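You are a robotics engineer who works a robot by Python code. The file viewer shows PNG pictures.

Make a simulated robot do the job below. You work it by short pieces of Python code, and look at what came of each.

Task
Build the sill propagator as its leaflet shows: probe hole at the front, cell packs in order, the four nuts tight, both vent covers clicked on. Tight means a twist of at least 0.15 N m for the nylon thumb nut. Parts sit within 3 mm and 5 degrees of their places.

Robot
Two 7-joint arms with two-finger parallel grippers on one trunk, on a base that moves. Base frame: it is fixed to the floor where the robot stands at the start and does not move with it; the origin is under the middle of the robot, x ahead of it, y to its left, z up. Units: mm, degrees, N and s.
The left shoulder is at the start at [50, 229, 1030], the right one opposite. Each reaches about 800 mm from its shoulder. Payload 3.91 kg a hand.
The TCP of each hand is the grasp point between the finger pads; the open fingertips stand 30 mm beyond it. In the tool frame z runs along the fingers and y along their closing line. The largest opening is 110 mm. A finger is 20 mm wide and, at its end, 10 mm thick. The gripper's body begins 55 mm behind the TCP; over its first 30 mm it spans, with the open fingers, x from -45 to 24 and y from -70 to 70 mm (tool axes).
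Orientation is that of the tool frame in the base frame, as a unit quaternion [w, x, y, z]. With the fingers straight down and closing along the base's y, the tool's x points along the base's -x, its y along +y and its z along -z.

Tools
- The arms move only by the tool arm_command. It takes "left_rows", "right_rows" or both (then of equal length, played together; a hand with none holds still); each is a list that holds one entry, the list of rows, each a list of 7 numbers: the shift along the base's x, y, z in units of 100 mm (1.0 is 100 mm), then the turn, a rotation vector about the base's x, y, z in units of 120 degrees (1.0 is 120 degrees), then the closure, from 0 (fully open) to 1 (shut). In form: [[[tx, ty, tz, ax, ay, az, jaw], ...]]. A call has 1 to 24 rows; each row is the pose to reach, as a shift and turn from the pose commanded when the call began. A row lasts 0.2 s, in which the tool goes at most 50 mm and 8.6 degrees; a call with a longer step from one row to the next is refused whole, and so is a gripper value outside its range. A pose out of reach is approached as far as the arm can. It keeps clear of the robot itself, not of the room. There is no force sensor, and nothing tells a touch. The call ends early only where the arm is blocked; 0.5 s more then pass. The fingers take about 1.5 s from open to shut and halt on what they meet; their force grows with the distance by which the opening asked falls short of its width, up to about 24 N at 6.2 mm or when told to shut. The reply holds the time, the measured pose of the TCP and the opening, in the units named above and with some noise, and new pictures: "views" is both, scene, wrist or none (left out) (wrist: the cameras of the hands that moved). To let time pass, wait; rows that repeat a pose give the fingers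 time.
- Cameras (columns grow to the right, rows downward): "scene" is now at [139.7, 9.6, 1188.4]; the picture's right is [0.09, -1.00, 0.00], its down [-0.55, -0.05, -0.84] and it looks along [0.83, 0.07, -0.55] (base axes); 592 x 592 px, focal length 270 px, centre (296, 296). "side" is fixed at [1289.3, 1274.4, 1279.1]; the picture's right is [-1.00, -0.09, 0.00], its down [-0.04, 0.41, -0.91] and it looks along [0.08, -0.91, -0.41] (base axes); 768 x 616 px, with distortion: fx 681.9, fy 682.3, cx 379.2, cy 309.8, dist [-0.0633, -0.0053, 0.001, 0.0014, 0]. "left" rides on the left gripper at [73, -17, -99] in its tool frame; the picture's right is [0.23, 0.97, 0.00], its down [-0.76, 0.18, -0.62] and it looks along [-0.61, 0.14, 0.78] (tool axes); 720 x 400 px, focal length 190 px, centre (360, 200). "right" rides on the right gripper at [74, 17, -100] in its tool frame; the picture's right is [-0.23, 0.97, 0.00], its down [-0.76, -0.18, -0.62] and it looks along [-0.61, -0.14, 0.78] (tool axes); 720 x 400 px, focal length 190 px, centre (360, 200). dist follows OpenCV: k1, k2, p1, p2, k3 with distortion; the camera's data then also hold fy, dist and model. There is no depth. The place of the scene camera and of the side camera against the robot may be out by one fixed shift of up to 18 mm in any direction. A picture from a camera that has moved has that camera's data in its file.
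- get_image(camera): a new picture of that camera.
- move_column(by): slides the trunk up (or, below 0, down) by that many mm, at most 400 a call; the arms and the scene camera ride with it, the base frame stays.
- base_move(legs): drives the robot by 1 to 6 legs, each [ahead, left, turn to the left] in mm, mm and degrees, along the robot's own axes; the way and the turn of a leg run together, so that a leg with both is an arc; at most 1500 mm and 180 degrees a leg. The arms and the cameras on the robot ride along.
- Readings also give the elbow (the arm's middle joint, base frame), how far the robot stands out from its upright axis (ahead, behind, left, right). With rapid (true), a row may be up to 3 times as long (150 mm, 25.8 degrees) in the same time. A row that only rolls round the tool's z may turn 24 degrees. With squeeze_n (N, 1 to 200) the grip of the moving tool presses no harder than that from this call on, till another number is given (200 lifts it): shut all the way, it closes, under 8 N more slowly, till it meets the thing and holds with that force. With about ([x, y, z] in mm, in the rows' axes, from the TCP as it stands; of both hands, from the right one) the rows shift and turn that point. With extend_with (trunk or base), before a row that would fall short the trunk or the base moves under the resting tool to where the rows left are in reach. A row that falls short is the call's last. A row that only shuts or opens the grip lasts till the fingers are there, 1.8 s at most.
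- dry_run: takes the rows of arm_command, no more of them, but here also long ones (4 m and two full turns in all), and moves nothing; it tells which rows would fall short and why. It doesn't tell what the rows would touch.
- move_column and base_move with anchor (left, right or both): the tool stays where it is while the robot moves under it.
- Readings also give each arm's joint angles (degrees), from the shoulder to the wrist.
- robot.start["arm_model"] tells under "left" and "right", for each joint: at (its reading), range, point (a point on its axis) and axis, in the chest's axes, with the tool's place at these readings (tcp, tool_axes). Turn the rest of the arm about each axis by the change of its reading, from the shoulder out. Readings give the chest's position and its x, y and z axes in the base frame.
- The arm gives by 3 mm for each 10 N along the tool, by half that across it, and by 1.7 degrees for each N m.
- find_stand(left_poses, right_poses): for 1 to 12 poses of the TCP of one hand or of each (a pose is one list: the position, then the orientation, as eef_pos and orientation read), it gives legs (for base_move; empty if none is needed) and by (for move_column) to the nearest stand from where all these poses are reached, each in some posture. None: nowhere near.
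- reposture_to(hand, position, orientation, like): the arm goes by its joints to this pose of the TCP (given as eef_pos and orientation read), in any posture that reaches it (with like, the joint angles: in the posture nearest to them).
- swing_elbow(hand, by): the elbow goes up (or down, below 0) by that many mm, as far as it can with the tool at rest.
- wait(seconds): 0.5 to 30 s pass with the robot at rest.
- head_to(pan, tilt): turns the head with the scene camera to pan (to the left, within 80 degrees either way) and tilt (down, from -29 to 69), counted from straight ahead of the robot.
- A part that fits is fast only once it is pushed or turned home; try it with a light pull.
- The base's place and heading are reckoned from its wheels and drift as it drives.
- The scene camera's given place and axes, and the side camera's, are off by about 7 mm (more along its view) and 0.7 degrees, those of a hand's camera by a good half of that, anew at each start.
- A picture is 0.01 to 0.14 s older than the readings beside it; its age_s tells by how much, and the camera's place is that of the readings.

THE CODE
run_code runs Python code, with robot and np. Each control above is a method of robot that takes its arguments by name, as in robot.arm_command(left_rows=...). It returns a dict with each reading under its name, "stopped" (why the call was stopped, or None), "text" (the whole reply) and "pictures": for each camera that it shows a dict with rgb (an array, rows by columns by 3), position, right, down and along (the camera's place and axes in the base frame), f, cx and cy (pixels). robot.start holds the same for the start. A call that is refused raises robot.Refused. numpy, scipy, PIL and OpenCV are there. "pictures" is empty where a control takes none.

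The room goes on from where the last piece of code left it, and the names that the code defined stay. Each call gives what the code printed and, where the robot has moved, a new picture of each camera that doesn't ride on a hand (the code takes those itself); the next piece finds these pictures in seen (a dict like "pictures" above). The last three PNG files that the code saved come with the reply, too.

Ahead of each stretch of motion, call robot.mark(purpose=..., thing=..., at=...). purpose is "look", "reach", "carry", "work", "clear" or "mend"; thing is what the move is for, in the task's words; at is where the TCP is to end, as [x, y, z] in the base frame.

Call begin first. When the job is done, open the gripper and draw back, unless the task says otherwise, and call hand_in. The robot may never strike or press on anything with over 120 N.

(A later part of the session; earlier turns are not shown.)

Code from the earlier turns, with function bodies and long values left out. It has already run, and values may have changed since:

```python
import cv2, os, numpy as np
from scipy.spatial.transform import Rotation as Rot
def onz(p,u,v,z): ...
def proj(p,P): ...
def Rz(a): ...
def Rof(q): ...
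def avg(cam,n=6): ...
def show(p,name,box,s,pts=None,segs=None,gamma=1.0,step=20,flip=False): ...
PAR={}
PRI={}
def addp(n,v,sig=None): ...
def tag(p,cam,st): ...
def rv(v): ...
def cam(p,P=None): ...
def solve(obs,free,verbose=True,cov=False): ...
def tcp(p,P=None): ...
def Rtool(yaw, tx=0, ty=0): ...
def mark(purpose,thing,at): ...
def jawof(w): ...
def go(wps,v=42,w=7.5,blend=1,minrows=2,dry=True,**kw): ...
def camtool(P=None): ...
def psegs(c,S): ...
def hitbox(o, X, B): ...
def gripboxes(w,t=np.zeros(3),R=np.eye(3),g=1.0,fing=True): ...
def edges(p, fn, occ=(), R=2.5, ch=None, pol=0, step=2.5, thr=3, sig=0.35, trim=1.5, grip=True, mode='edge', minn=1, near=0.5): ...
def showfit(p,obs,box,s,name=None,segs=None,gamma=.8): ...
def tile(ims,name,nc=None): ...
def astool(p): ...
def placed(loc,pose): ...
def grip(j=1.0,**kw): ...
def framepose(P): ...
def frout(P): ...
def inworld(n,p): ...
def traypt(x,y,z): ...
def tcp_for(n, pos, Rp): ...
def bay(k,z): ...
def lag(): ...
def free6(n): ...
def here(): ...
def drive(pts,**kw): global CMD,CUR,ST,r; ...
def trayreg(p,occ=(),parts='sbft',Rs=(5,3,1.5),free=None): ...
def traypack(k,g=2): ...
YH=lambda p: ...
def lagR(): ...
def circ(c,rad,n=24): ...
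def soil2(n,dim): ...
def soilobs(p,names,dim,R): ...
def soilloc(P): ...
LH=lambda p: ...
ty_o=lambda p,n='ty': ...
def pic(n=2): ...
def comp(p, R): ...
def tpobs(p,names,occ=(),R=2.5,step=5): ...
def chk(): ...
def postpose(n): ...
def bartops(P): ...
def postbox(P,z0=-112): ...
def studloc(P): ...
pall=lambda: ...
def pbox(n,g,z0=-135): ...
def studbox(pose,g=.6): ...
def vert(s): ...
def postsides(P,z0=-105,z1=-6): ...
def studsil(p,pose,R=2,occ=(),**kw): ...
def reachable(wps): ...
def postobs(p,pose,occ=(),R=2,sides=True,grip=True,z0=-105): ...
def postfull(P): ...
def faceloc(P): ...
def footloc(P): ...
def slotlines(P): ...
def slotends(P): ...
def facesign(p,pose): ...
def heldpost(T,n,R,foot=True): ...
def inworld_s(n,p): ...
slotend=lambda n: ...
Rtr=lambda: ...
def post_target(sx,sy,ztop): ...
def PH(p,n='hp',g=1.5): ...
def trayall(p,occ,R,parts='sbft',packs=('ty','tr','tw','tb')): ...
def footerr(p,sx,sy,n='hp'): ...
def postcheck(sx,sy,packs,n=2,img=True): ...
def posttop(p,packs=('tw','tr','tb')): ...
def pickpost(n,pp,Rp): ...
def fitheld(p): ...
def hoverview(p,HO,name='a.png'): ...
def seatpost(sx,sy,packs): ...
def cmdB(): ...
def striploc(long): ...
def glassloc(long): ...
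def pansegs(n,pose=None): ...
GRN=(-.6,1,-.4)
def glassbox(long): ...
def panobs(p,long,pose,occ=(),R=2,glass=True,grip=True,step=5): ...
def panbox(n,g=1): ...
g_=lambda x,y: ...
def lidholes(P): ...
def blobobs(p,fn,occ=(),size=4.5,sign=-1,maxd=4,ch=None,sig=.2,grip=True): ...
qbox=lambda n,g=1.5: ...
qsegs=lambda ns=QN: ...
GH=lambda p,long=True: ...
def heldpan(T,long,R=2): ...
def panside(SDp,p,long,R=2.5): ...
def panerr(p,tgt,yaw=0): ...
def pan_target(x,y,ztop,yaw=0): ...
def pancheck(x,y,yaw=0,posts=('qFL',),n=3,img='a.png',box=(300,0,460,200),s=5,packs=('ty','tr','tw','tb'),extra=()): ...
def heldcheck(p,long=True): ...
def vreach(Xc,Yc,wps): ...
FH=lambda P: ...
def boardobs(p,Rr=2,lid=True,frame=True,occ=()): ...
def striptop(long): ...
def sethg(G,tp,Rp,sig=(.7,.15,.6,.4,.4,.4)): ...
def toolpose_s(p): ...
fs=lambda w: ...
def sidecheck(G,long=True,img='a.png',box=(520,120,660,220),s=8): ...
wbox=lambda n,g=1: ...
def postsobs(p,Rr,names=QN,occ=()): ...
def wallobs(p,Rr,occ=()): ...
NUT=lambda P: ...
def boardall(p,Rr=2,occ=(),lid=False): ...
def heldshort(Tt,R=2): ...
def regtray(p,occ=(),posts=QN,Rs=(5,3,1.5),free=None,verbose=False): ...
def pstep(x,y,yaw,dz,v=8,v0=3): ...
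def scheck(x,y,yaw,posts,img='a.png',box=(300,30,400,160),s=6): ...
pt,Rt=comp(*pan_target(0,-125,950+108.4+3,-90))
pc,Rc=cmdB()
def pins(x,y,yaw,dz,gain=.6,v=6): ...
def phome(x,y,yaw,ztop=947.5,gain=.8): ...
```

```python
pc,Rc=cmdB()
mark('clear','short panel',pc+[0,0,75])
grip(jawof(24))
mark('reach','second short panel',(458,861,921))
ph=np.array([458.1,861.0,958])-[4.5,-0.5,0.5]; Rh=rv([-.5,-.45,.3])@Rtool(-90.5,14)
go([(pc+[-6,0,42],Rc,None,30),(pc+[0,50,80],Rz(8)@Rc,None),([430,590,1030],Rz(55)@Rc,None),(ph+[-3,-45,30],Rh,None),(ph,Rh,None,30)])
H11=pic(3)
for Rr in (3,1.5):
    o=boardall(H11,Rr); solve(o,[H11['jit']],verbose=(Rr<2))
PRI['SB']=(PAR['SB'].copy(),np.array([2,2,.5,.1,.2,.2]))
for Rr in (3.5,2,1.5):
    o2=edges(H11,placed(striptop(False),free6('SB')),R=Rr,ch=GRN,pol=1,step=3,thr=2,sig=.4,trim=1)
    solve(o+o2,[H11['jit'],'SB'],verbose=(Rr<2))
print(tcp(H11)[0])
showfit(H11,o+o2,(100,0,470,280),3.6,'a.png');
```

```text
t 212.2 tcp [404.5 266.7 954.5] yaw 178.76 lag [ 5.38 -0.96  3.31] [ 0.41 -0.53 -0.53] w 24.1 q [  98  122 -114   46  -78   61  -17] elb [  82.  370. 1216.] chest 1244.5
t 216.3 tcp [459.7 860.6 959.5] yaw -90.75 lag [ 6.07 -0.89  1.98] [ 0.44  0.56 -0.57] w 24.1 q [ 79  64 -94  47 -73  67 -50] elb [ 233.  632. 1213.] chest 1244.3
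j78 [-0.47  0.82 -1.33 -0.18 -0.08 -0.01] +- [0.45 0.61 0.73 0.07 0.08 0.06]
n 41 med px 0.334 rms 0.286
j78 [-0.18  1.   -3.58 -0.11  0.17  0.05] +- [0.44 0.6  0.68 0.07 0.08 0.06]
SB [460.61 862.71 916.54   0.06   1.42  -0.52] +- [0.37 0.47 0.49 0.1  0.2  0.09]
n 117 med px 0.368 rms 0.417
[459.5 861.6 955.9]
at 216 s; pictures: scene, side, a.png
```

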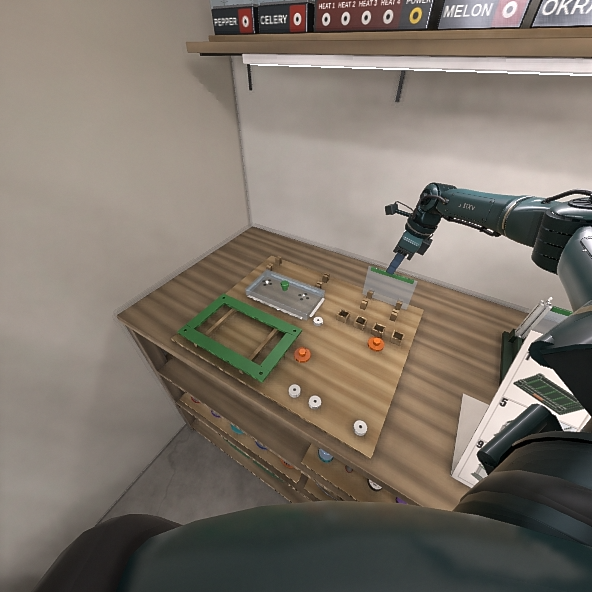

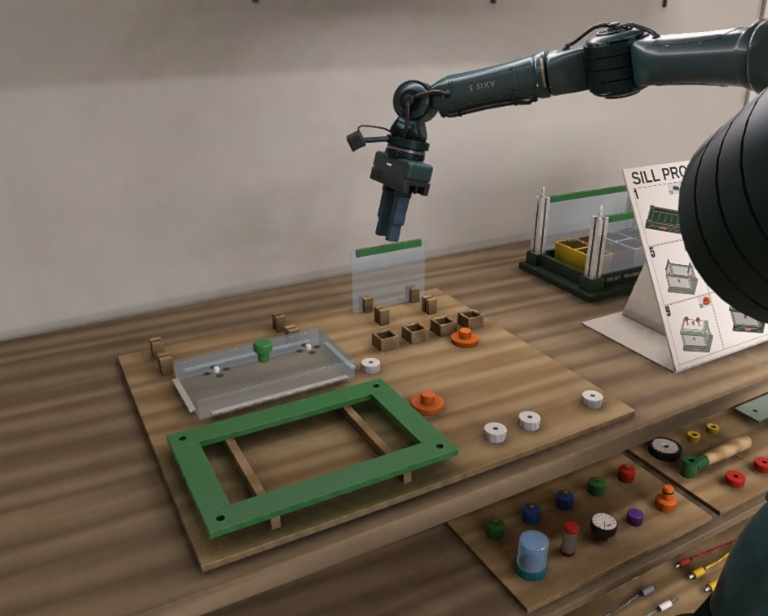

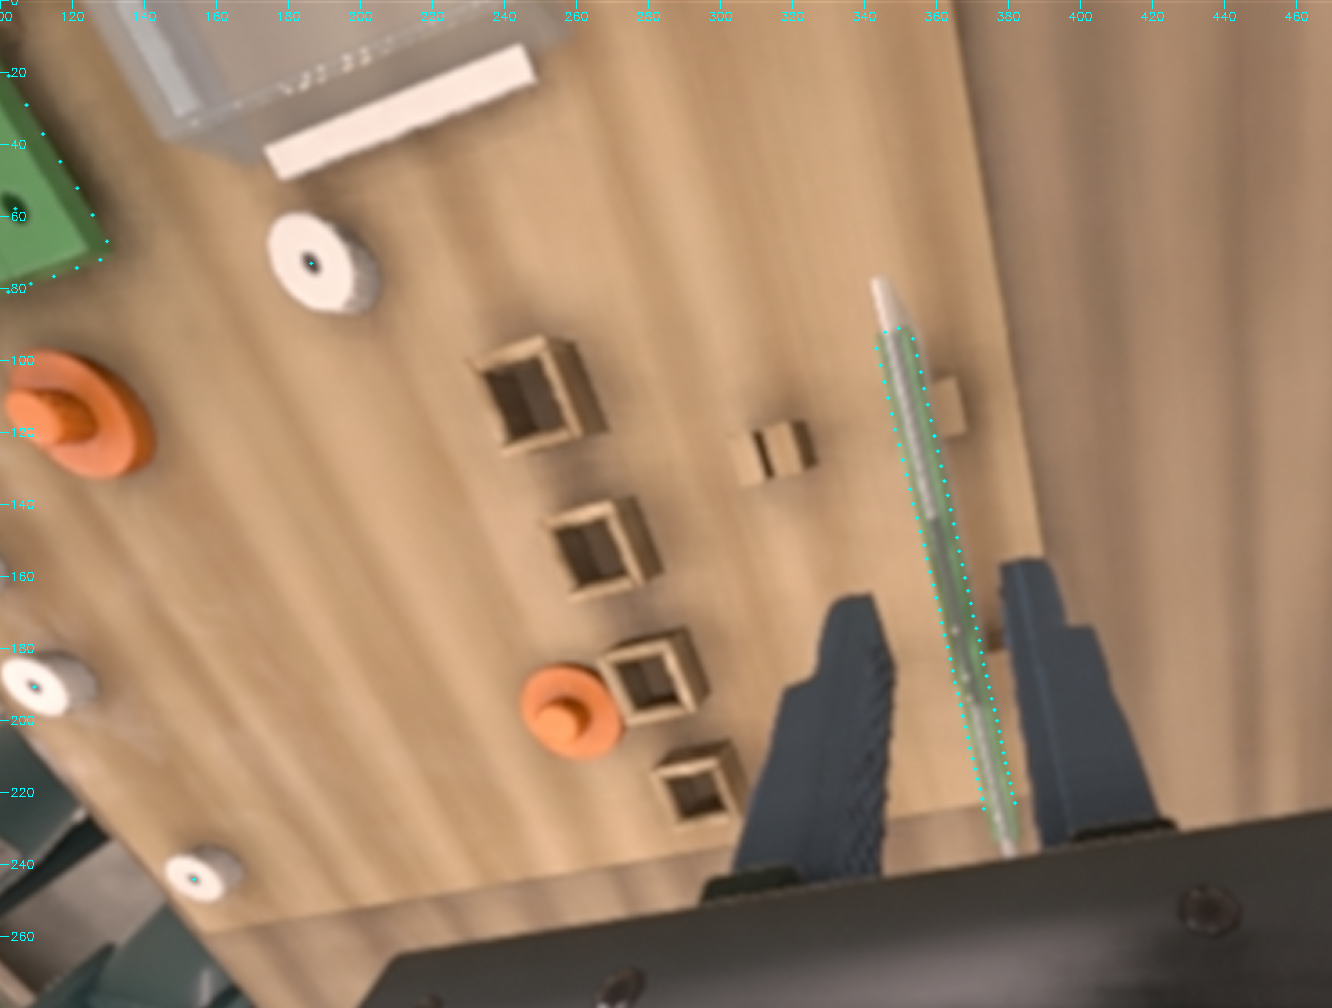

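```python
SBp=PAR['SB'].copy(); hg_prev=PAR['hg'].copy()
pt,Rt=comp((SBp[0]-2.1,SBp[1],SBp[2]+3.8),Rtool(-90.55,14))
go([(pt+[0,0,15],Rt,None,25),(pt,Rt,None,18)])
grip(1.0,squeeze_n=200)
G1=pic(3); TG1=astool(G1)
PAR[G1['jit']][:]=PAR[H11['jit']]
for Rr in (3,1.5):
    og=boardall(G1,Rr,occ=[panbox('SB')]); solve(og,[G1['jit']],verbose=(Rr<2))
t,R=tcp(G1); print(t)
sethg(G1,np.array([t[0],SBp[1],916.0]),Rz(-0.55)@rv([0.05,0,0]),sig=(1,.15,.6,.4,.4,.4))
for Rr in (2.5,1.5):
    HO=heldshort(TG1,Rr); solve(HO,['hg'],verbose=(Rr<2))
assert 5.5<G1['w']<7.5
pt,Rt=pan_target(0,125,950+109+24,-90)
mark('carry','second short panel',pt-[0,0,133])
pc,Rc=cmdB(); pt2=pt-[5,-2.5,1.5]; Rt2=rv([-.4,.5,.3])@Rt
go([(pc+[0,0,28],Rc,None,14),(pc+[-8,-25,110],Rz(-6)@Rc,None),([420,680,1090],Rz(-50)@Rc,None),([pt2[0],560,1092],Rt2,None),(pt2,Rt2,None,25)])
G2=pic(3); TG2=astool(G2); SDg=tag(avg('side',8),'side',None)
addp('wR',[*traypt(0,-125,949.5),0,0,-91.14],[.5,.5,3,.3,.3,.1]); WN=['wF','wB','wR']
o=regtray(G2,GH(G2,False),('qBL',),verbose=True)
for Rr in (2.5,1.5):
    HO=heldshort(TG2,Rr); solve(HO,['hg'],verbose=(Rr<2))
PRI['so']=(PAR['so'].copy(),np.ones(3)*3)
for Rr in (3,1.5):
    so=panside(SDg,G2,False,Rr); solve(HO+so,['hg','so'],verbose=(Rr<2))
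e=panerr(G2,traypt(0,125,950),-90)
tile([showfit(G2,o+HO,(300,40,480,240),4,None,segs=placed(bartops,free6('qBL'))(PAR)),showfit(SDg,so,(520,110,630,230),6.6,None,segs=placed(glassbox(False),inworld_s('hg',G2))(PAR))],'a.png')
```

```text
t 217.4 tcp [458.  861.3 924.7] yaw -90.5 lag [ 5.41 -1.3   2.73] [ 0.52  0.44 -0.49] w 24.1 q [ 74  62 -93  45 -71  63 -52] elb [ 232.  641. 1198.] chest 1244.2
t 218.1 tcp [458.2 861.1 924.8] yaw -90.52 lag [ 5.55 -1.48  2.82] [ 0.53  0.42 -0.5 ] w 6.5 q [ 74  62 -93  45 -71  63 -52] elb [ 232.  641. 1198.] chest 1244.2
j79 [-1.45  1.18 -1.4  -0.18 -0.02 -0.03] +- [0.44 0.69 0.72 0.08 0.09 0.07]
n 32 med px 0.263 rms 0.397
[456.7 862.3 923.4]
hg [ -1.4   0.2   7.2 -11.1 -10.8  89.5]
hg [ -2.16  -0.07   7.67 -10.9  -11.53  89.63] +- [0.13 0.1  0.52 0.17 0.19 0.13]
n 71 med px 0.31 rms 0.356
t 222.3 tcp [ 407.9  516.6 1092.2] yaw 178.51 lag [ 5.12 -0.64  2.69] [ 0.47 -0.4  -0.56] w 6.1 q [  95  120  -86   92 -100   86   33] elb [  97.  379. 1235.] chest 1242.8
j80 [-0.23 -1.27  1.84  0.1   0.26  0.05] +- [0.38 0.46 0.37 0.08 0.06 0.04]
n 188 med px 0.176 rms 0.278
hg [ -1.83  -0.18   7.16 -10.82 -11.37  89.71] +- [0.13 0.1  0.51 0.26 0.27 0.13]
n 64 med px 0.176 rms 0.344
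hg [ -1.86  -0.22   7.19 -10.7  -11.28  89.66] +- [0.12 0.1  0.5  0.14 0.14 0.12]
so [ 2.57 -3.07 -4.44] +- [1.62 1.63 0.65]
n 124 med px 0.164 rms 0.309
near corner [-0.9 -0.1 28.1] far corner [-1.4 -0.1 28.2] tilt [-0.1  0.2 -0.2]
at 222 s; pictures: scene, side, a.png
```

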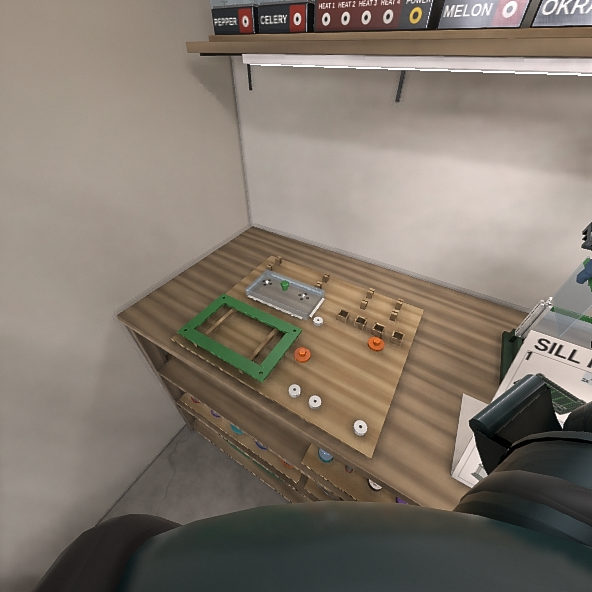

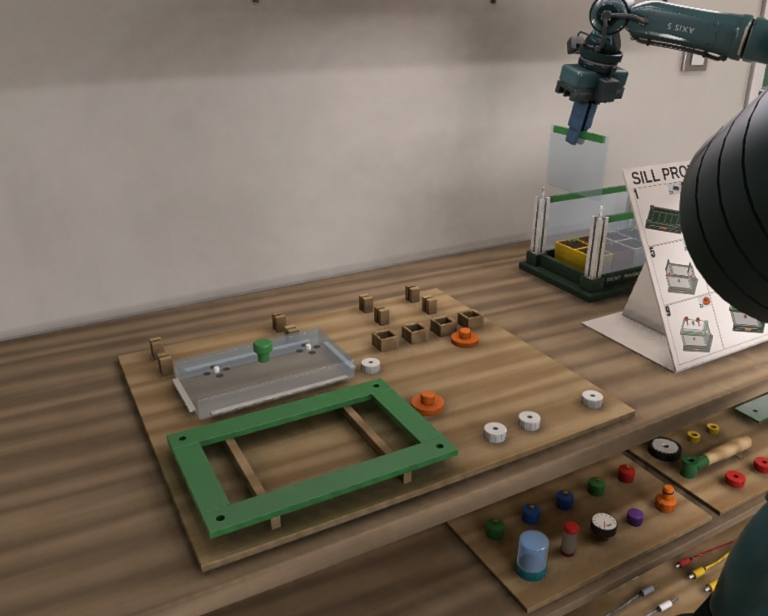

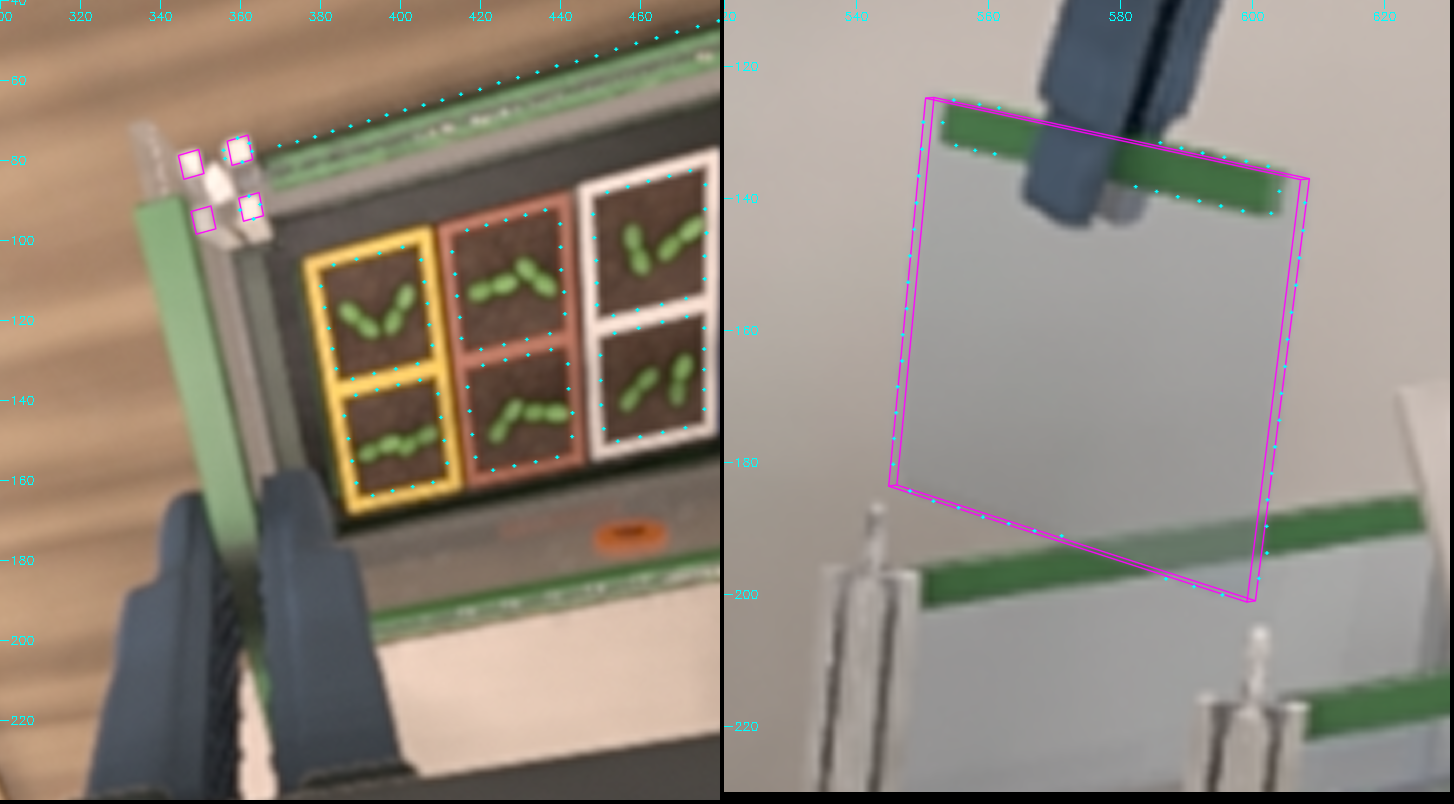

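```python
def pdown(x,y,yaw,dz,gain=.6,v=8):
    pt,Rt=comp(*pan_target(x,y,950+108.4+dz,yaw)); pc,Rc=cmdB()
    Rg=rv(gain*np.degrees(Rot.from_matrix(Rt@Rc.T).as_rotvec()))@Rc
    pg=np.r_[pc[:2]+gain*(pt-pc)[:2],pt[2]]
    go([([pg[0],pg[1],pc[2]-6],Rg,None,v),(pg,Rg,None,v)])
pdown(0,125,-90,5)
G3=scheck(0,125,-90,('qBL',))
```

```text
t 223.5 tcp [ 407.6  515.1 1068.1] yaw 178.61 lag [ 4.88 -1.63  1.79] [ 0.57 -0.44 -0.58] w 6.1 q [  95  120  -90   92 -100   82   33] elb [  97.  379. 1229.] chest 1242.8
jit [-0.9 -1.7  2.5  0.1  0.2 -0. ] 169
near corner [ 1.  -0.7  4.9] far corner [ 0.5 -0.7  4.7] tilt [ 0.1  0.2 -0.2]
in-hand change [-0.3 -0.3  1.2  1.2  1.4 -0.3]
at 224 s; pictures: scene, side, a.png
```

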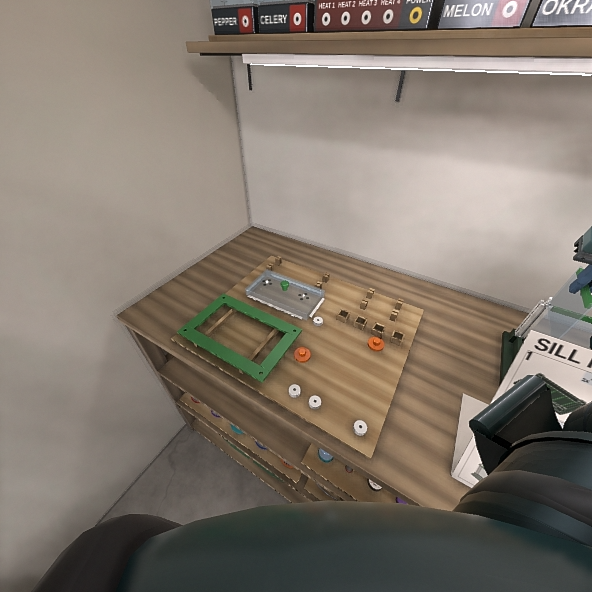

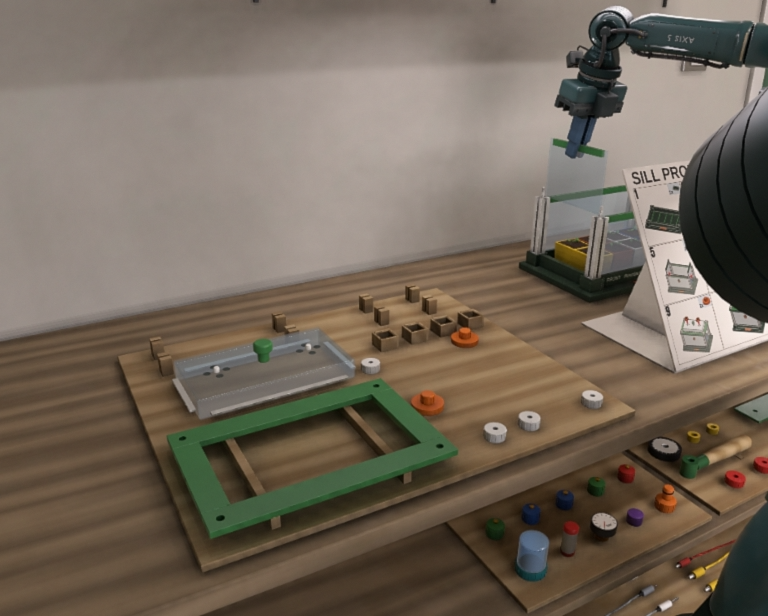

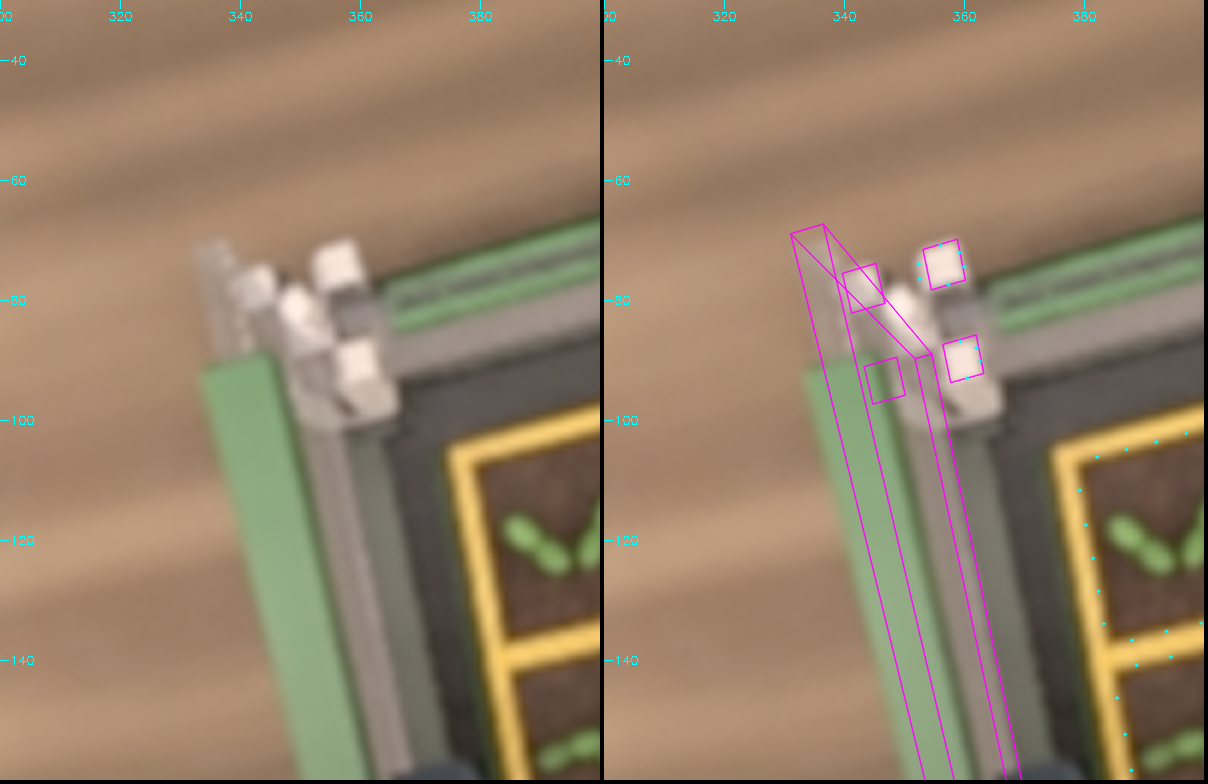

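```python
pins(0,125,-90,-15,gain=.5)
G4=scheck(0,125,-90,('qBL',))
SD4b=sidecheck(G4,False,img='b.png',box=(520,130,630,250),s=7)
```

```text
t 224.9 tcp [ 407.3  516.  1047.5] yaw 178.61 lag [ 4.07 -1.35  0.99] [ 0.58 -0.46 -0.68] w 6.1 q [  95  120  -93   92 -100   79   34] elb [  94.  375. 1226.] chest 1240.1
jit [ 0.  -2.3  2.9  0.2  0.1 -0. ] 189
near corner [  0.7  -0.1 -15.3] far corner [  0.3  -0.1 -15.5] tilt [ 0.1  0.2 -0.2]
in-hand change [-0.  -0.3  0.8  0.9  1.1 -0.3]
side: hg change [ 0.6 -0.   0.6  0.4 -0.5  0. ] so change [ 0.4  0.4 -0.2]
at 225 s; pictures: scene, side, a.png, b.png
```

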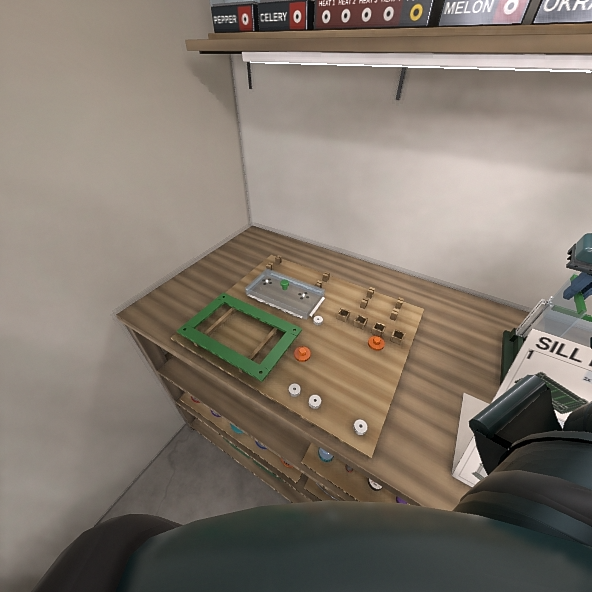

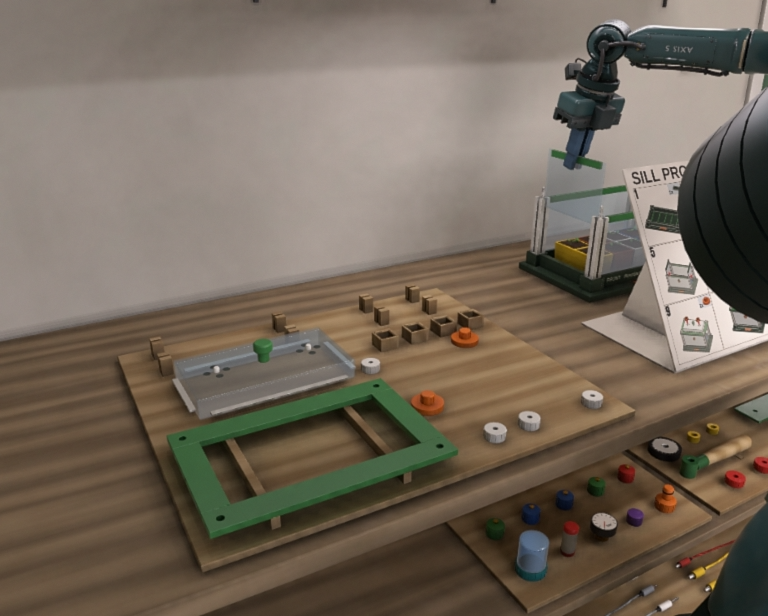

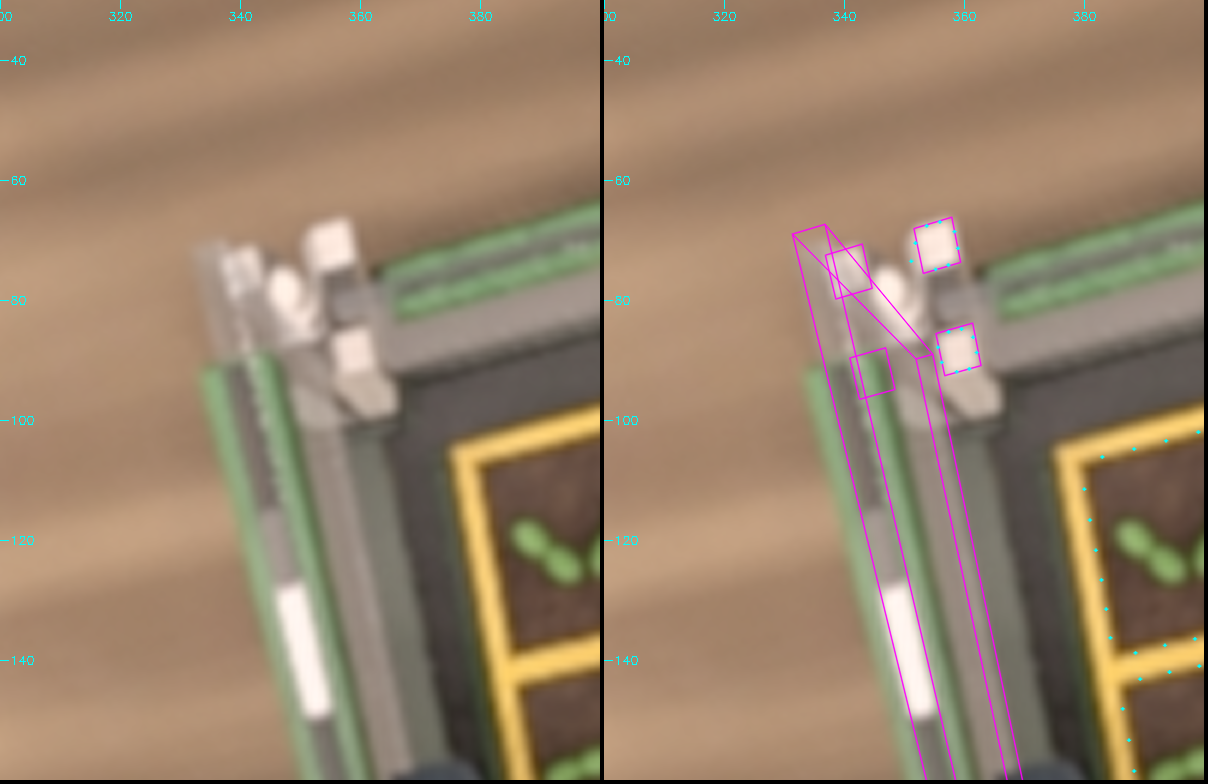

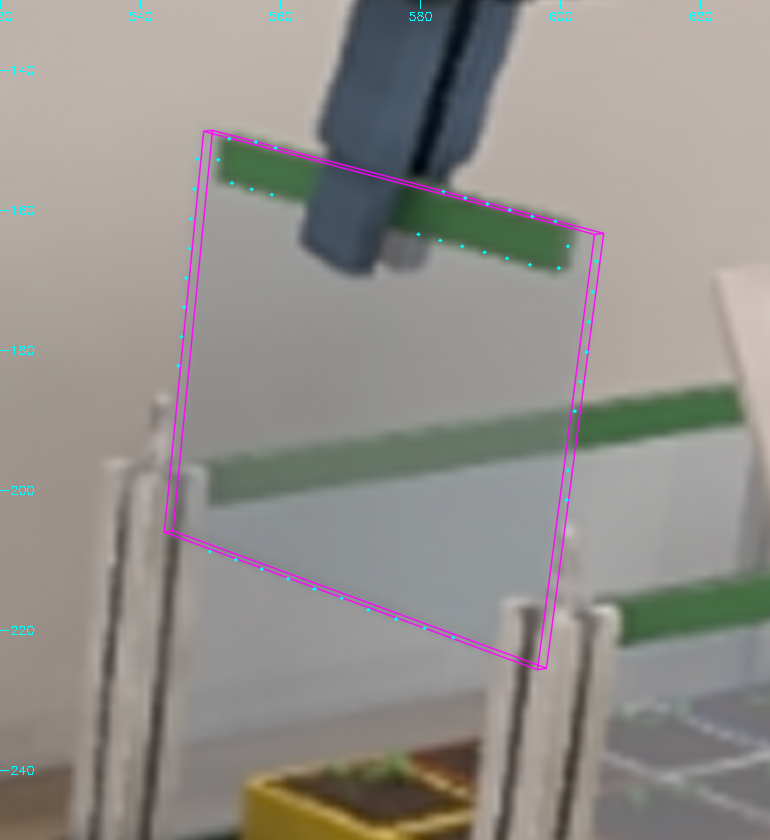

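```python
phome(0,125,-90,ztop=948.5,gain=.6)
G5=scheck(0,125,-90,('qBL',),box=(290,20,430,200),s=4.5)
SD5b=sidecheck(G5,False,img='b.png',box=(510,160,650,300),s=6)
```

```text
t 226.8 tcp [408.4 515.9 956.4] yaw 179.08 lag [ 4.95 -1.95  4.45] [ 0.48 -0.48 -0.33] w 6.1 q [  99  118 -113   88 -102   63   35] elb [ 103.  381. 1221.] chest 1248.8
jit [-0.7 -1.4  0.7  0.3 -0.  -0.1] 328
near corner [  -0.4    0.5 -108.4] far corner [   0.2    0.5 -109. ] tilt [0.2 0.1 0.2]
in-hand change [ 0.4 -0.2  0.4 -1.8 -1.8  0. ]
side: hg change [ 0.6 -0.   0.2 -0.  -0.4  0.1] so change [0.3 0.4 0. ]
at 227 s; pictures: scene, side, a.png, b.png
```

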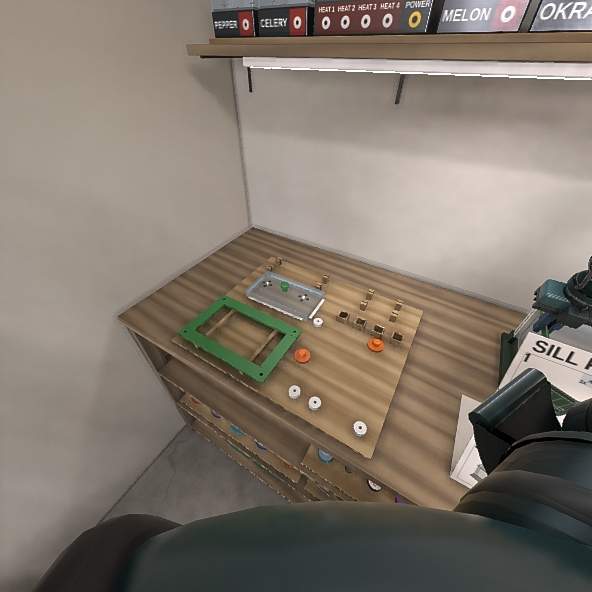

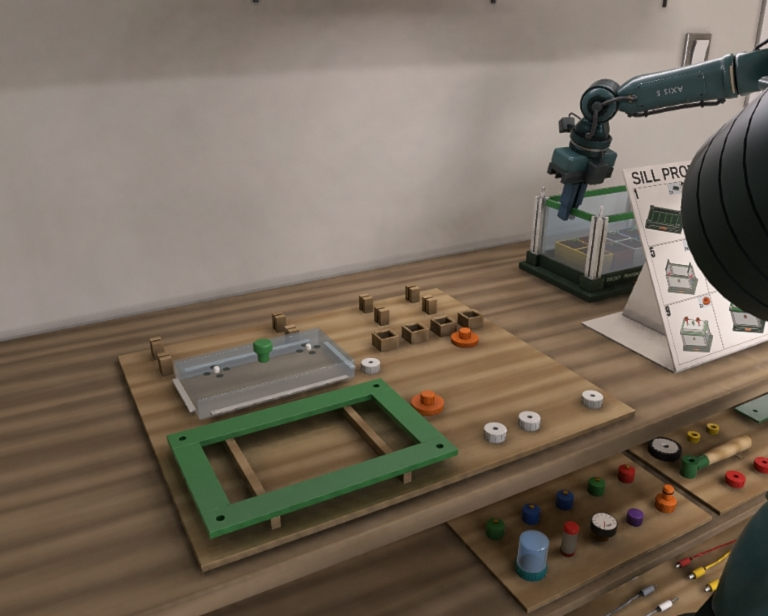

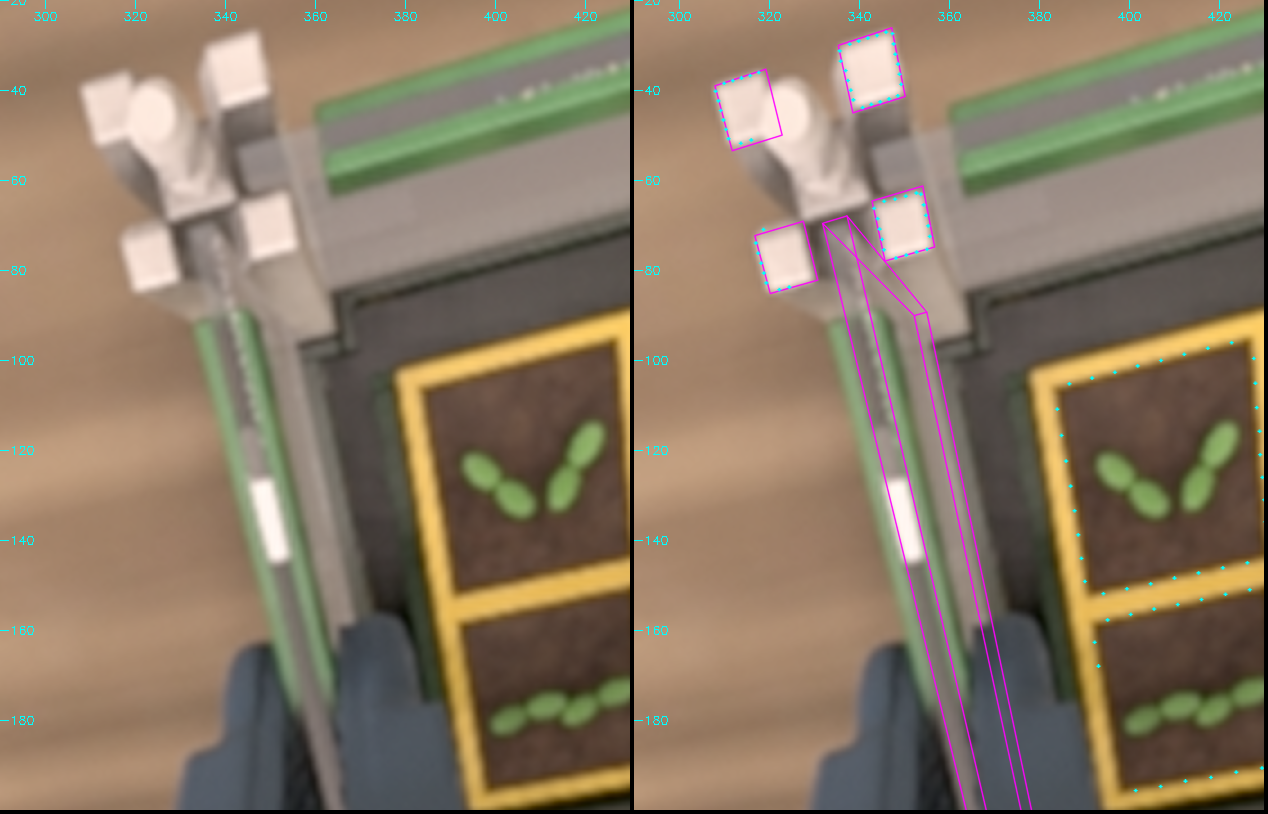

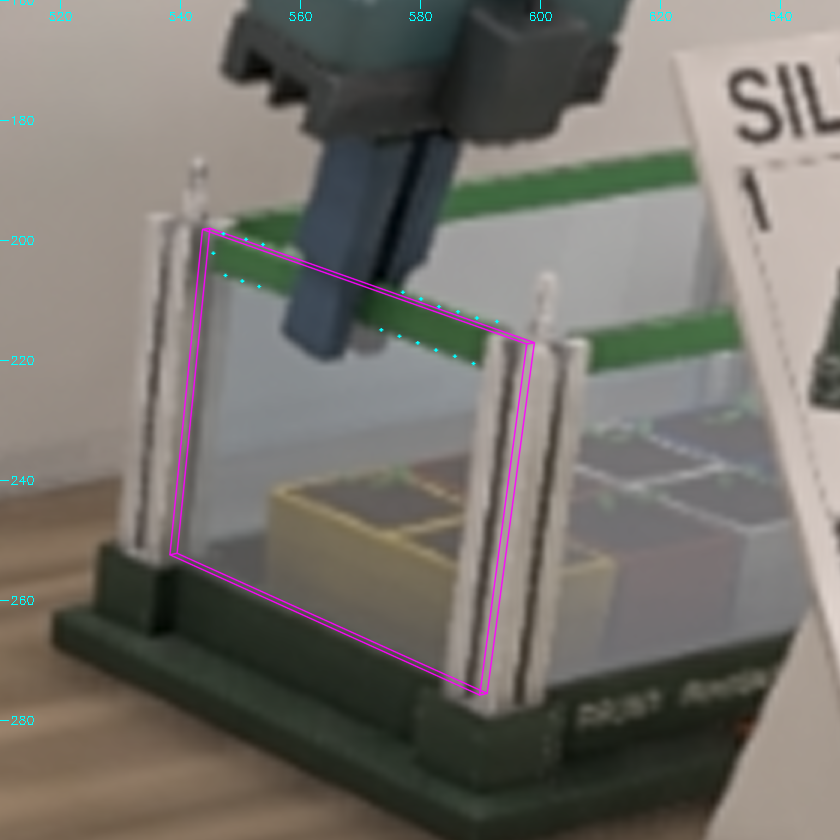

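```python
ct=camtool()
for bar in (71,-71):
  for lean in (0,14,20,26):
    R=Rtool(-90,lean); tcp0=np.array([bar,0,0])+R@[0,0,-14]
    Hs=np.array([(-75,125,0),(75,125,0),(-75,-125,0),(75,-125,0),(-53,112,0),(53,112,0),(-53,-112,0),(53,-112,0)],float)
    Xt=(Hs-tcp0)@R; U=proj(ct,Xt); hid=np.zeros(len(Xt),bool)
    for B in gripboxes(36): hid|=hitbox(ct['position'],Xt,B)
    print(bar,lean,[('X' if h else '')+str(np.round(u).astype(int).tolist()) for u,h in zip(U,hid)])
for lean in (14,20,26):
    R=Rtool(-90.8,lean)
    print(lean,reachable([((300,800,1030),Rtool(-135,lean)),((199,1150,900),R),((199,1153-13*np.sin(np.radians(lean)),843),R)])[:300])
    print(lean,vreach(-303,535,[((476,388,1020),R),((476,388,970),R)])[:200])
```

```text
71 0 ['[-55, 2]', '[281, -169]', 'X[267, 291]', 'X[392, 275]', '[25, 27]', '[241, -68]', 'X[279, 283]', 'X[369, 272]']
71 14 ['[50, 22]', '[308, -89]', 'X[255, 317]', 'X[395, 303]', '[100, 39]', '[273, -29]', 'X[268, 307]', 'X[370, 296]']
71 20 ['[84, 33]', '[316, -62]', 'X[247, 330]', 'X[397, 316]', '[126, 47]', '[284, -13]', 'X[262, 318]', 'X[369, 307]']
71 26 ['[113, 43]', '[324, -37]', 'X[238, 342]', 'X[398, 330]', '[148, 55]', '[294, 3]', 'X[255, 329]', 'X[369, 319]']
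-71 0 ['[256, -156]', '[986, -527]', 'X[384, 276]', 'X[536, 258]', '[340, -111]', '[759, -295]', 'X[403, 267]', 'X[515, 253]']
-71 14 ['[291, -82]', '[722, -268]', 'X[387, 304]', 'X[563, 286]', '[347, -58]', '[627, -168]', 'X[408, 292]', 'X[537, 278]']
-71 20 ['[301, -56]', '[665, -203]', 'X[388, 317]', 'X[579, 299]', '[350, -38]', '[593, -129]', 'X[411, 303]', 'X[549, 289]']
-71 26 ['[310, -32]', '[623, -152]', 'X[388, 330]', 'X[597, 313]', '[353, -18]', '[567, -95]', 'X[413, 315]', 'X[563, 301]']
14 every row is in reach
14 every row is in reach
20 every row is in reach
20 every row is in reach
26 every row is in reach
26 every row is in reach
at 227 s; pictures: scene, side
```

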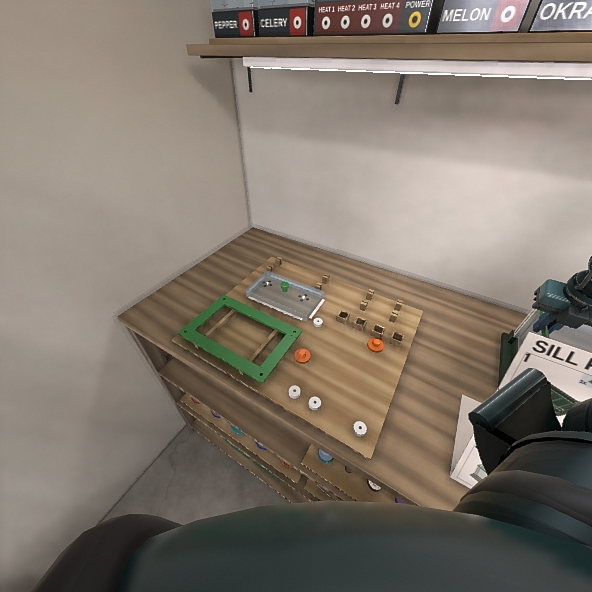

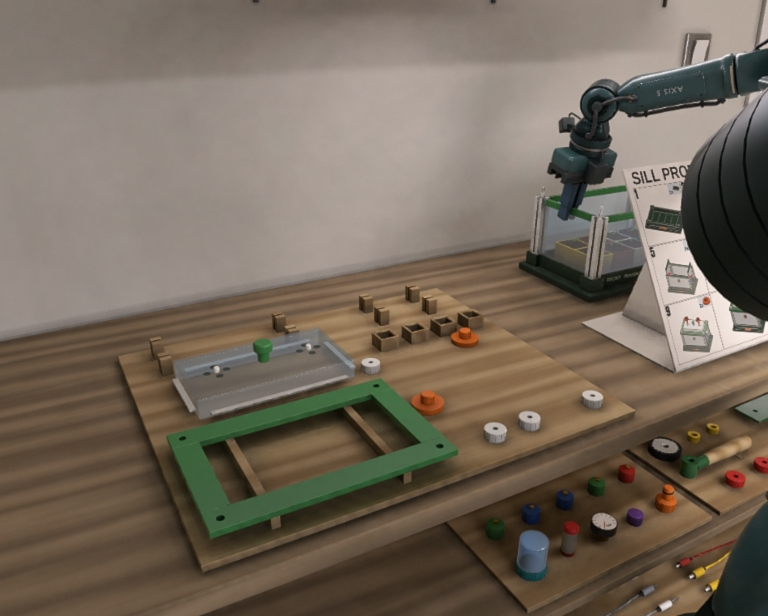

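```python
pc,Rc=cmdB()
mark('clear','second short panel',pc+[0,0,75])
grip(jawof(24))
t,Rf=framepose(PAR); bar=t+Rf@[71.1,0,0]; RF=Rtool(-90.75,20)
pg=np.array([bar[0],bar[1],826.0])-RF@[0,0,18.7]; print(pg)
mark('reach','green frame',pg)
ph=pg+[0,0,42]-[3,1,2]; Rh=rv([-.4,-.45,.3])@RF
go([(pc+[-6,0,42],Rc,None,30),(pc+[-10,45,78],Rz(8)@Rc,None),([310,800,1010],Rtool(-135,10,-7),jawof(45)),(ph+[8,-60,40],Rh,jawof(58)),(ph,Rh,None,30)])
H12=pic(3)
for Rr in (4,1.5):
    o=boardall(H12,Rr,lid=True); solve(o,[H12['jit']],verbose=(Rr<2))
print(tcp(H12)[0])
showfit(H12,o,(60,0,620,300),2.5,'a.png');
```

```text
t 227.4 tcp [408.6 517.3 953.4] yaw 179.04 lag [ 5.22 -0.58  1.36] [ 0.51 -0.49 -0.37] w 24.4 q [  99  118 -114   88 -102   62   35] elb [ 106.  384. 1222.] chest 1248.7
[ 198.2 1147.1  843.6]
t 231.8 tcp [ 200.6 1145.6  887.2] yaw -90.73 lag [ 5.36 -0.55  3.64] [ 0.56  0.69 -0.33] w 57.7 q [  78   29 -104   57  -87   47   -1] elb [ 174.  801. 1181.] chest 1247.2
j84 [-1.72 -0.38 -0.37  0.   -0.57 -0.09] +- [0.21 0.25 0.1  0.07 0.05 0.03]
n 82 med px 0.125 rms 0.296
[ 198.9 1145.2  886.8]
at 232 s; pictures: scene, side, a.png
```

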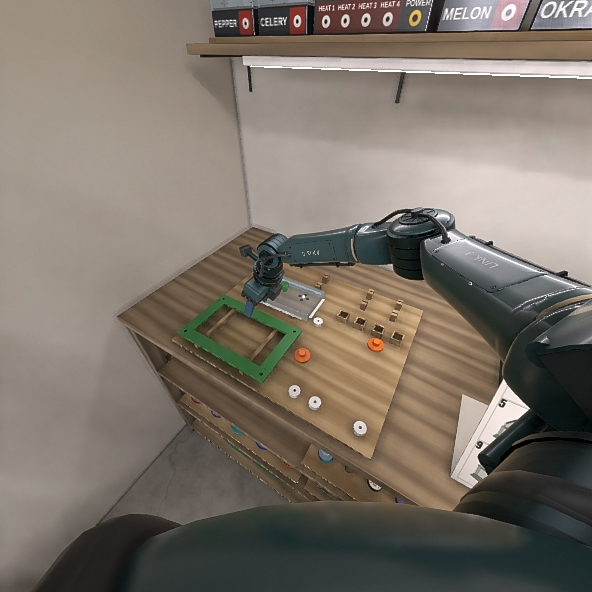

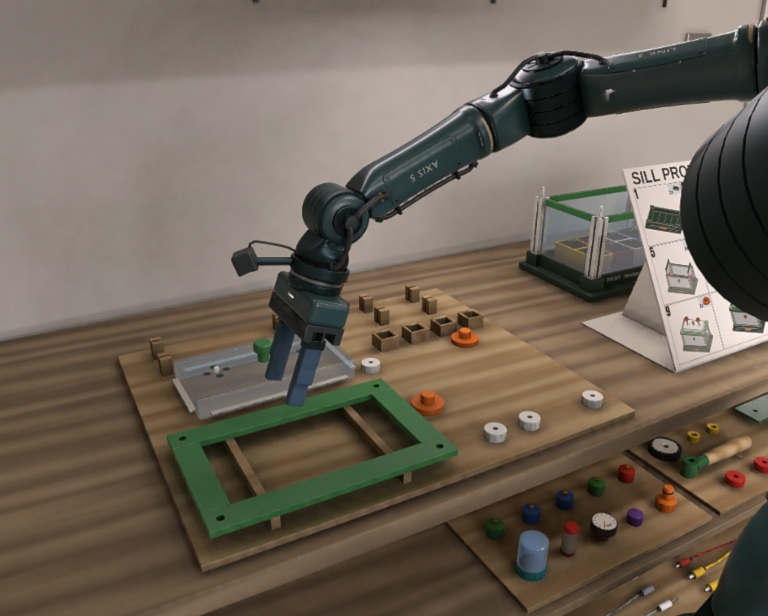

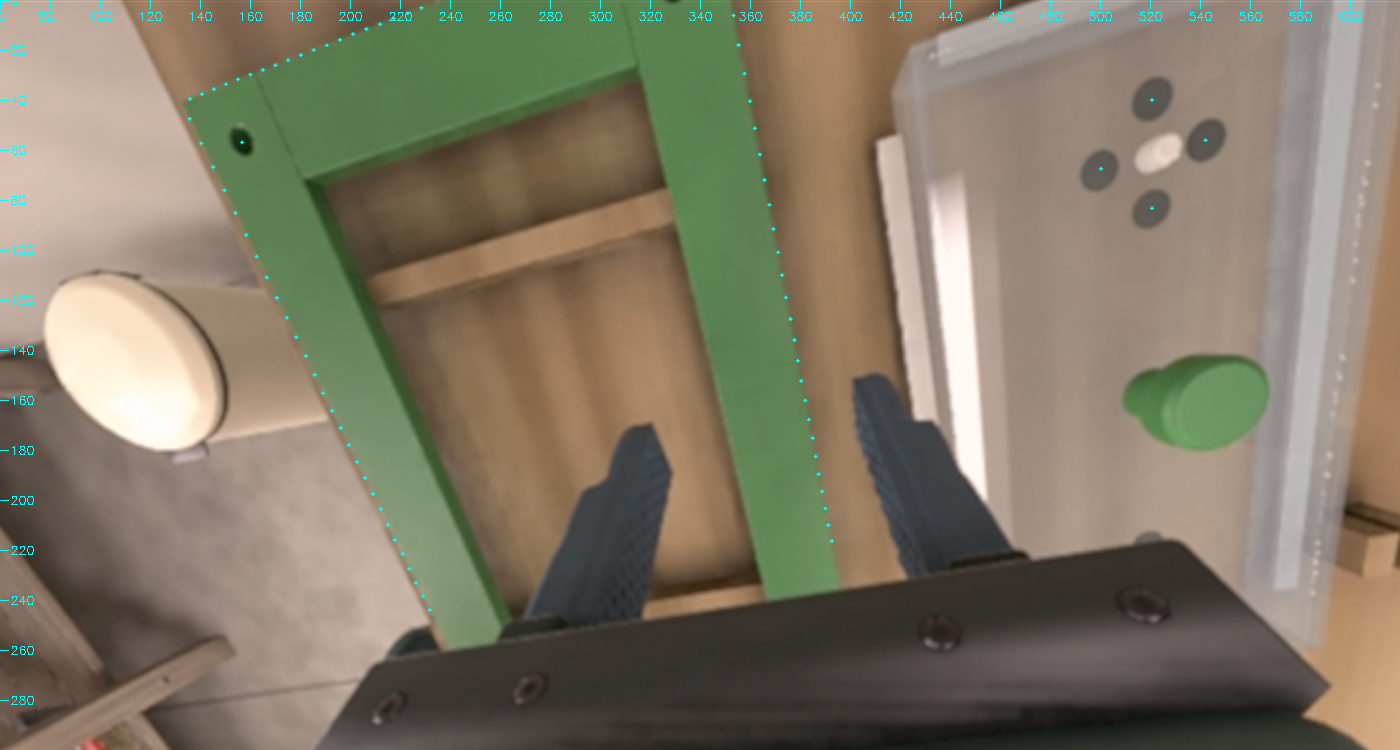

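```python
c=cam(H12); t,Rf=framepose(PAR)
for uv in ((181,71.5),(315,26),(365,238),(258,248),(134,40),(163,29),(309,0)):
    print(uv,Rf.T@(onz(c,*uv,830.4)-t))
SDf=tag(avg('side',8),'side',None)
show(SDf,'a.png',(160,370,470,545),4.5,segs=psegs(cam(SDf),placed(frout,framepose)(PAR)));
```

```text
(181, 71.5) [-59.7 109.7   0. ]
(315, 26) [ 59.  109.9   0. ]
(365, 238) [ 58.1 -70.5   0. ]
(258, 248) [-61.  -62.1   0. ]
(134, 40) [-87.5 139.    0. ]
(163, 29) [-59.1 139.    0. ]
(309, 0) [ 59.2 125.3   0. ]
at 232 s; pictures: a.png
```

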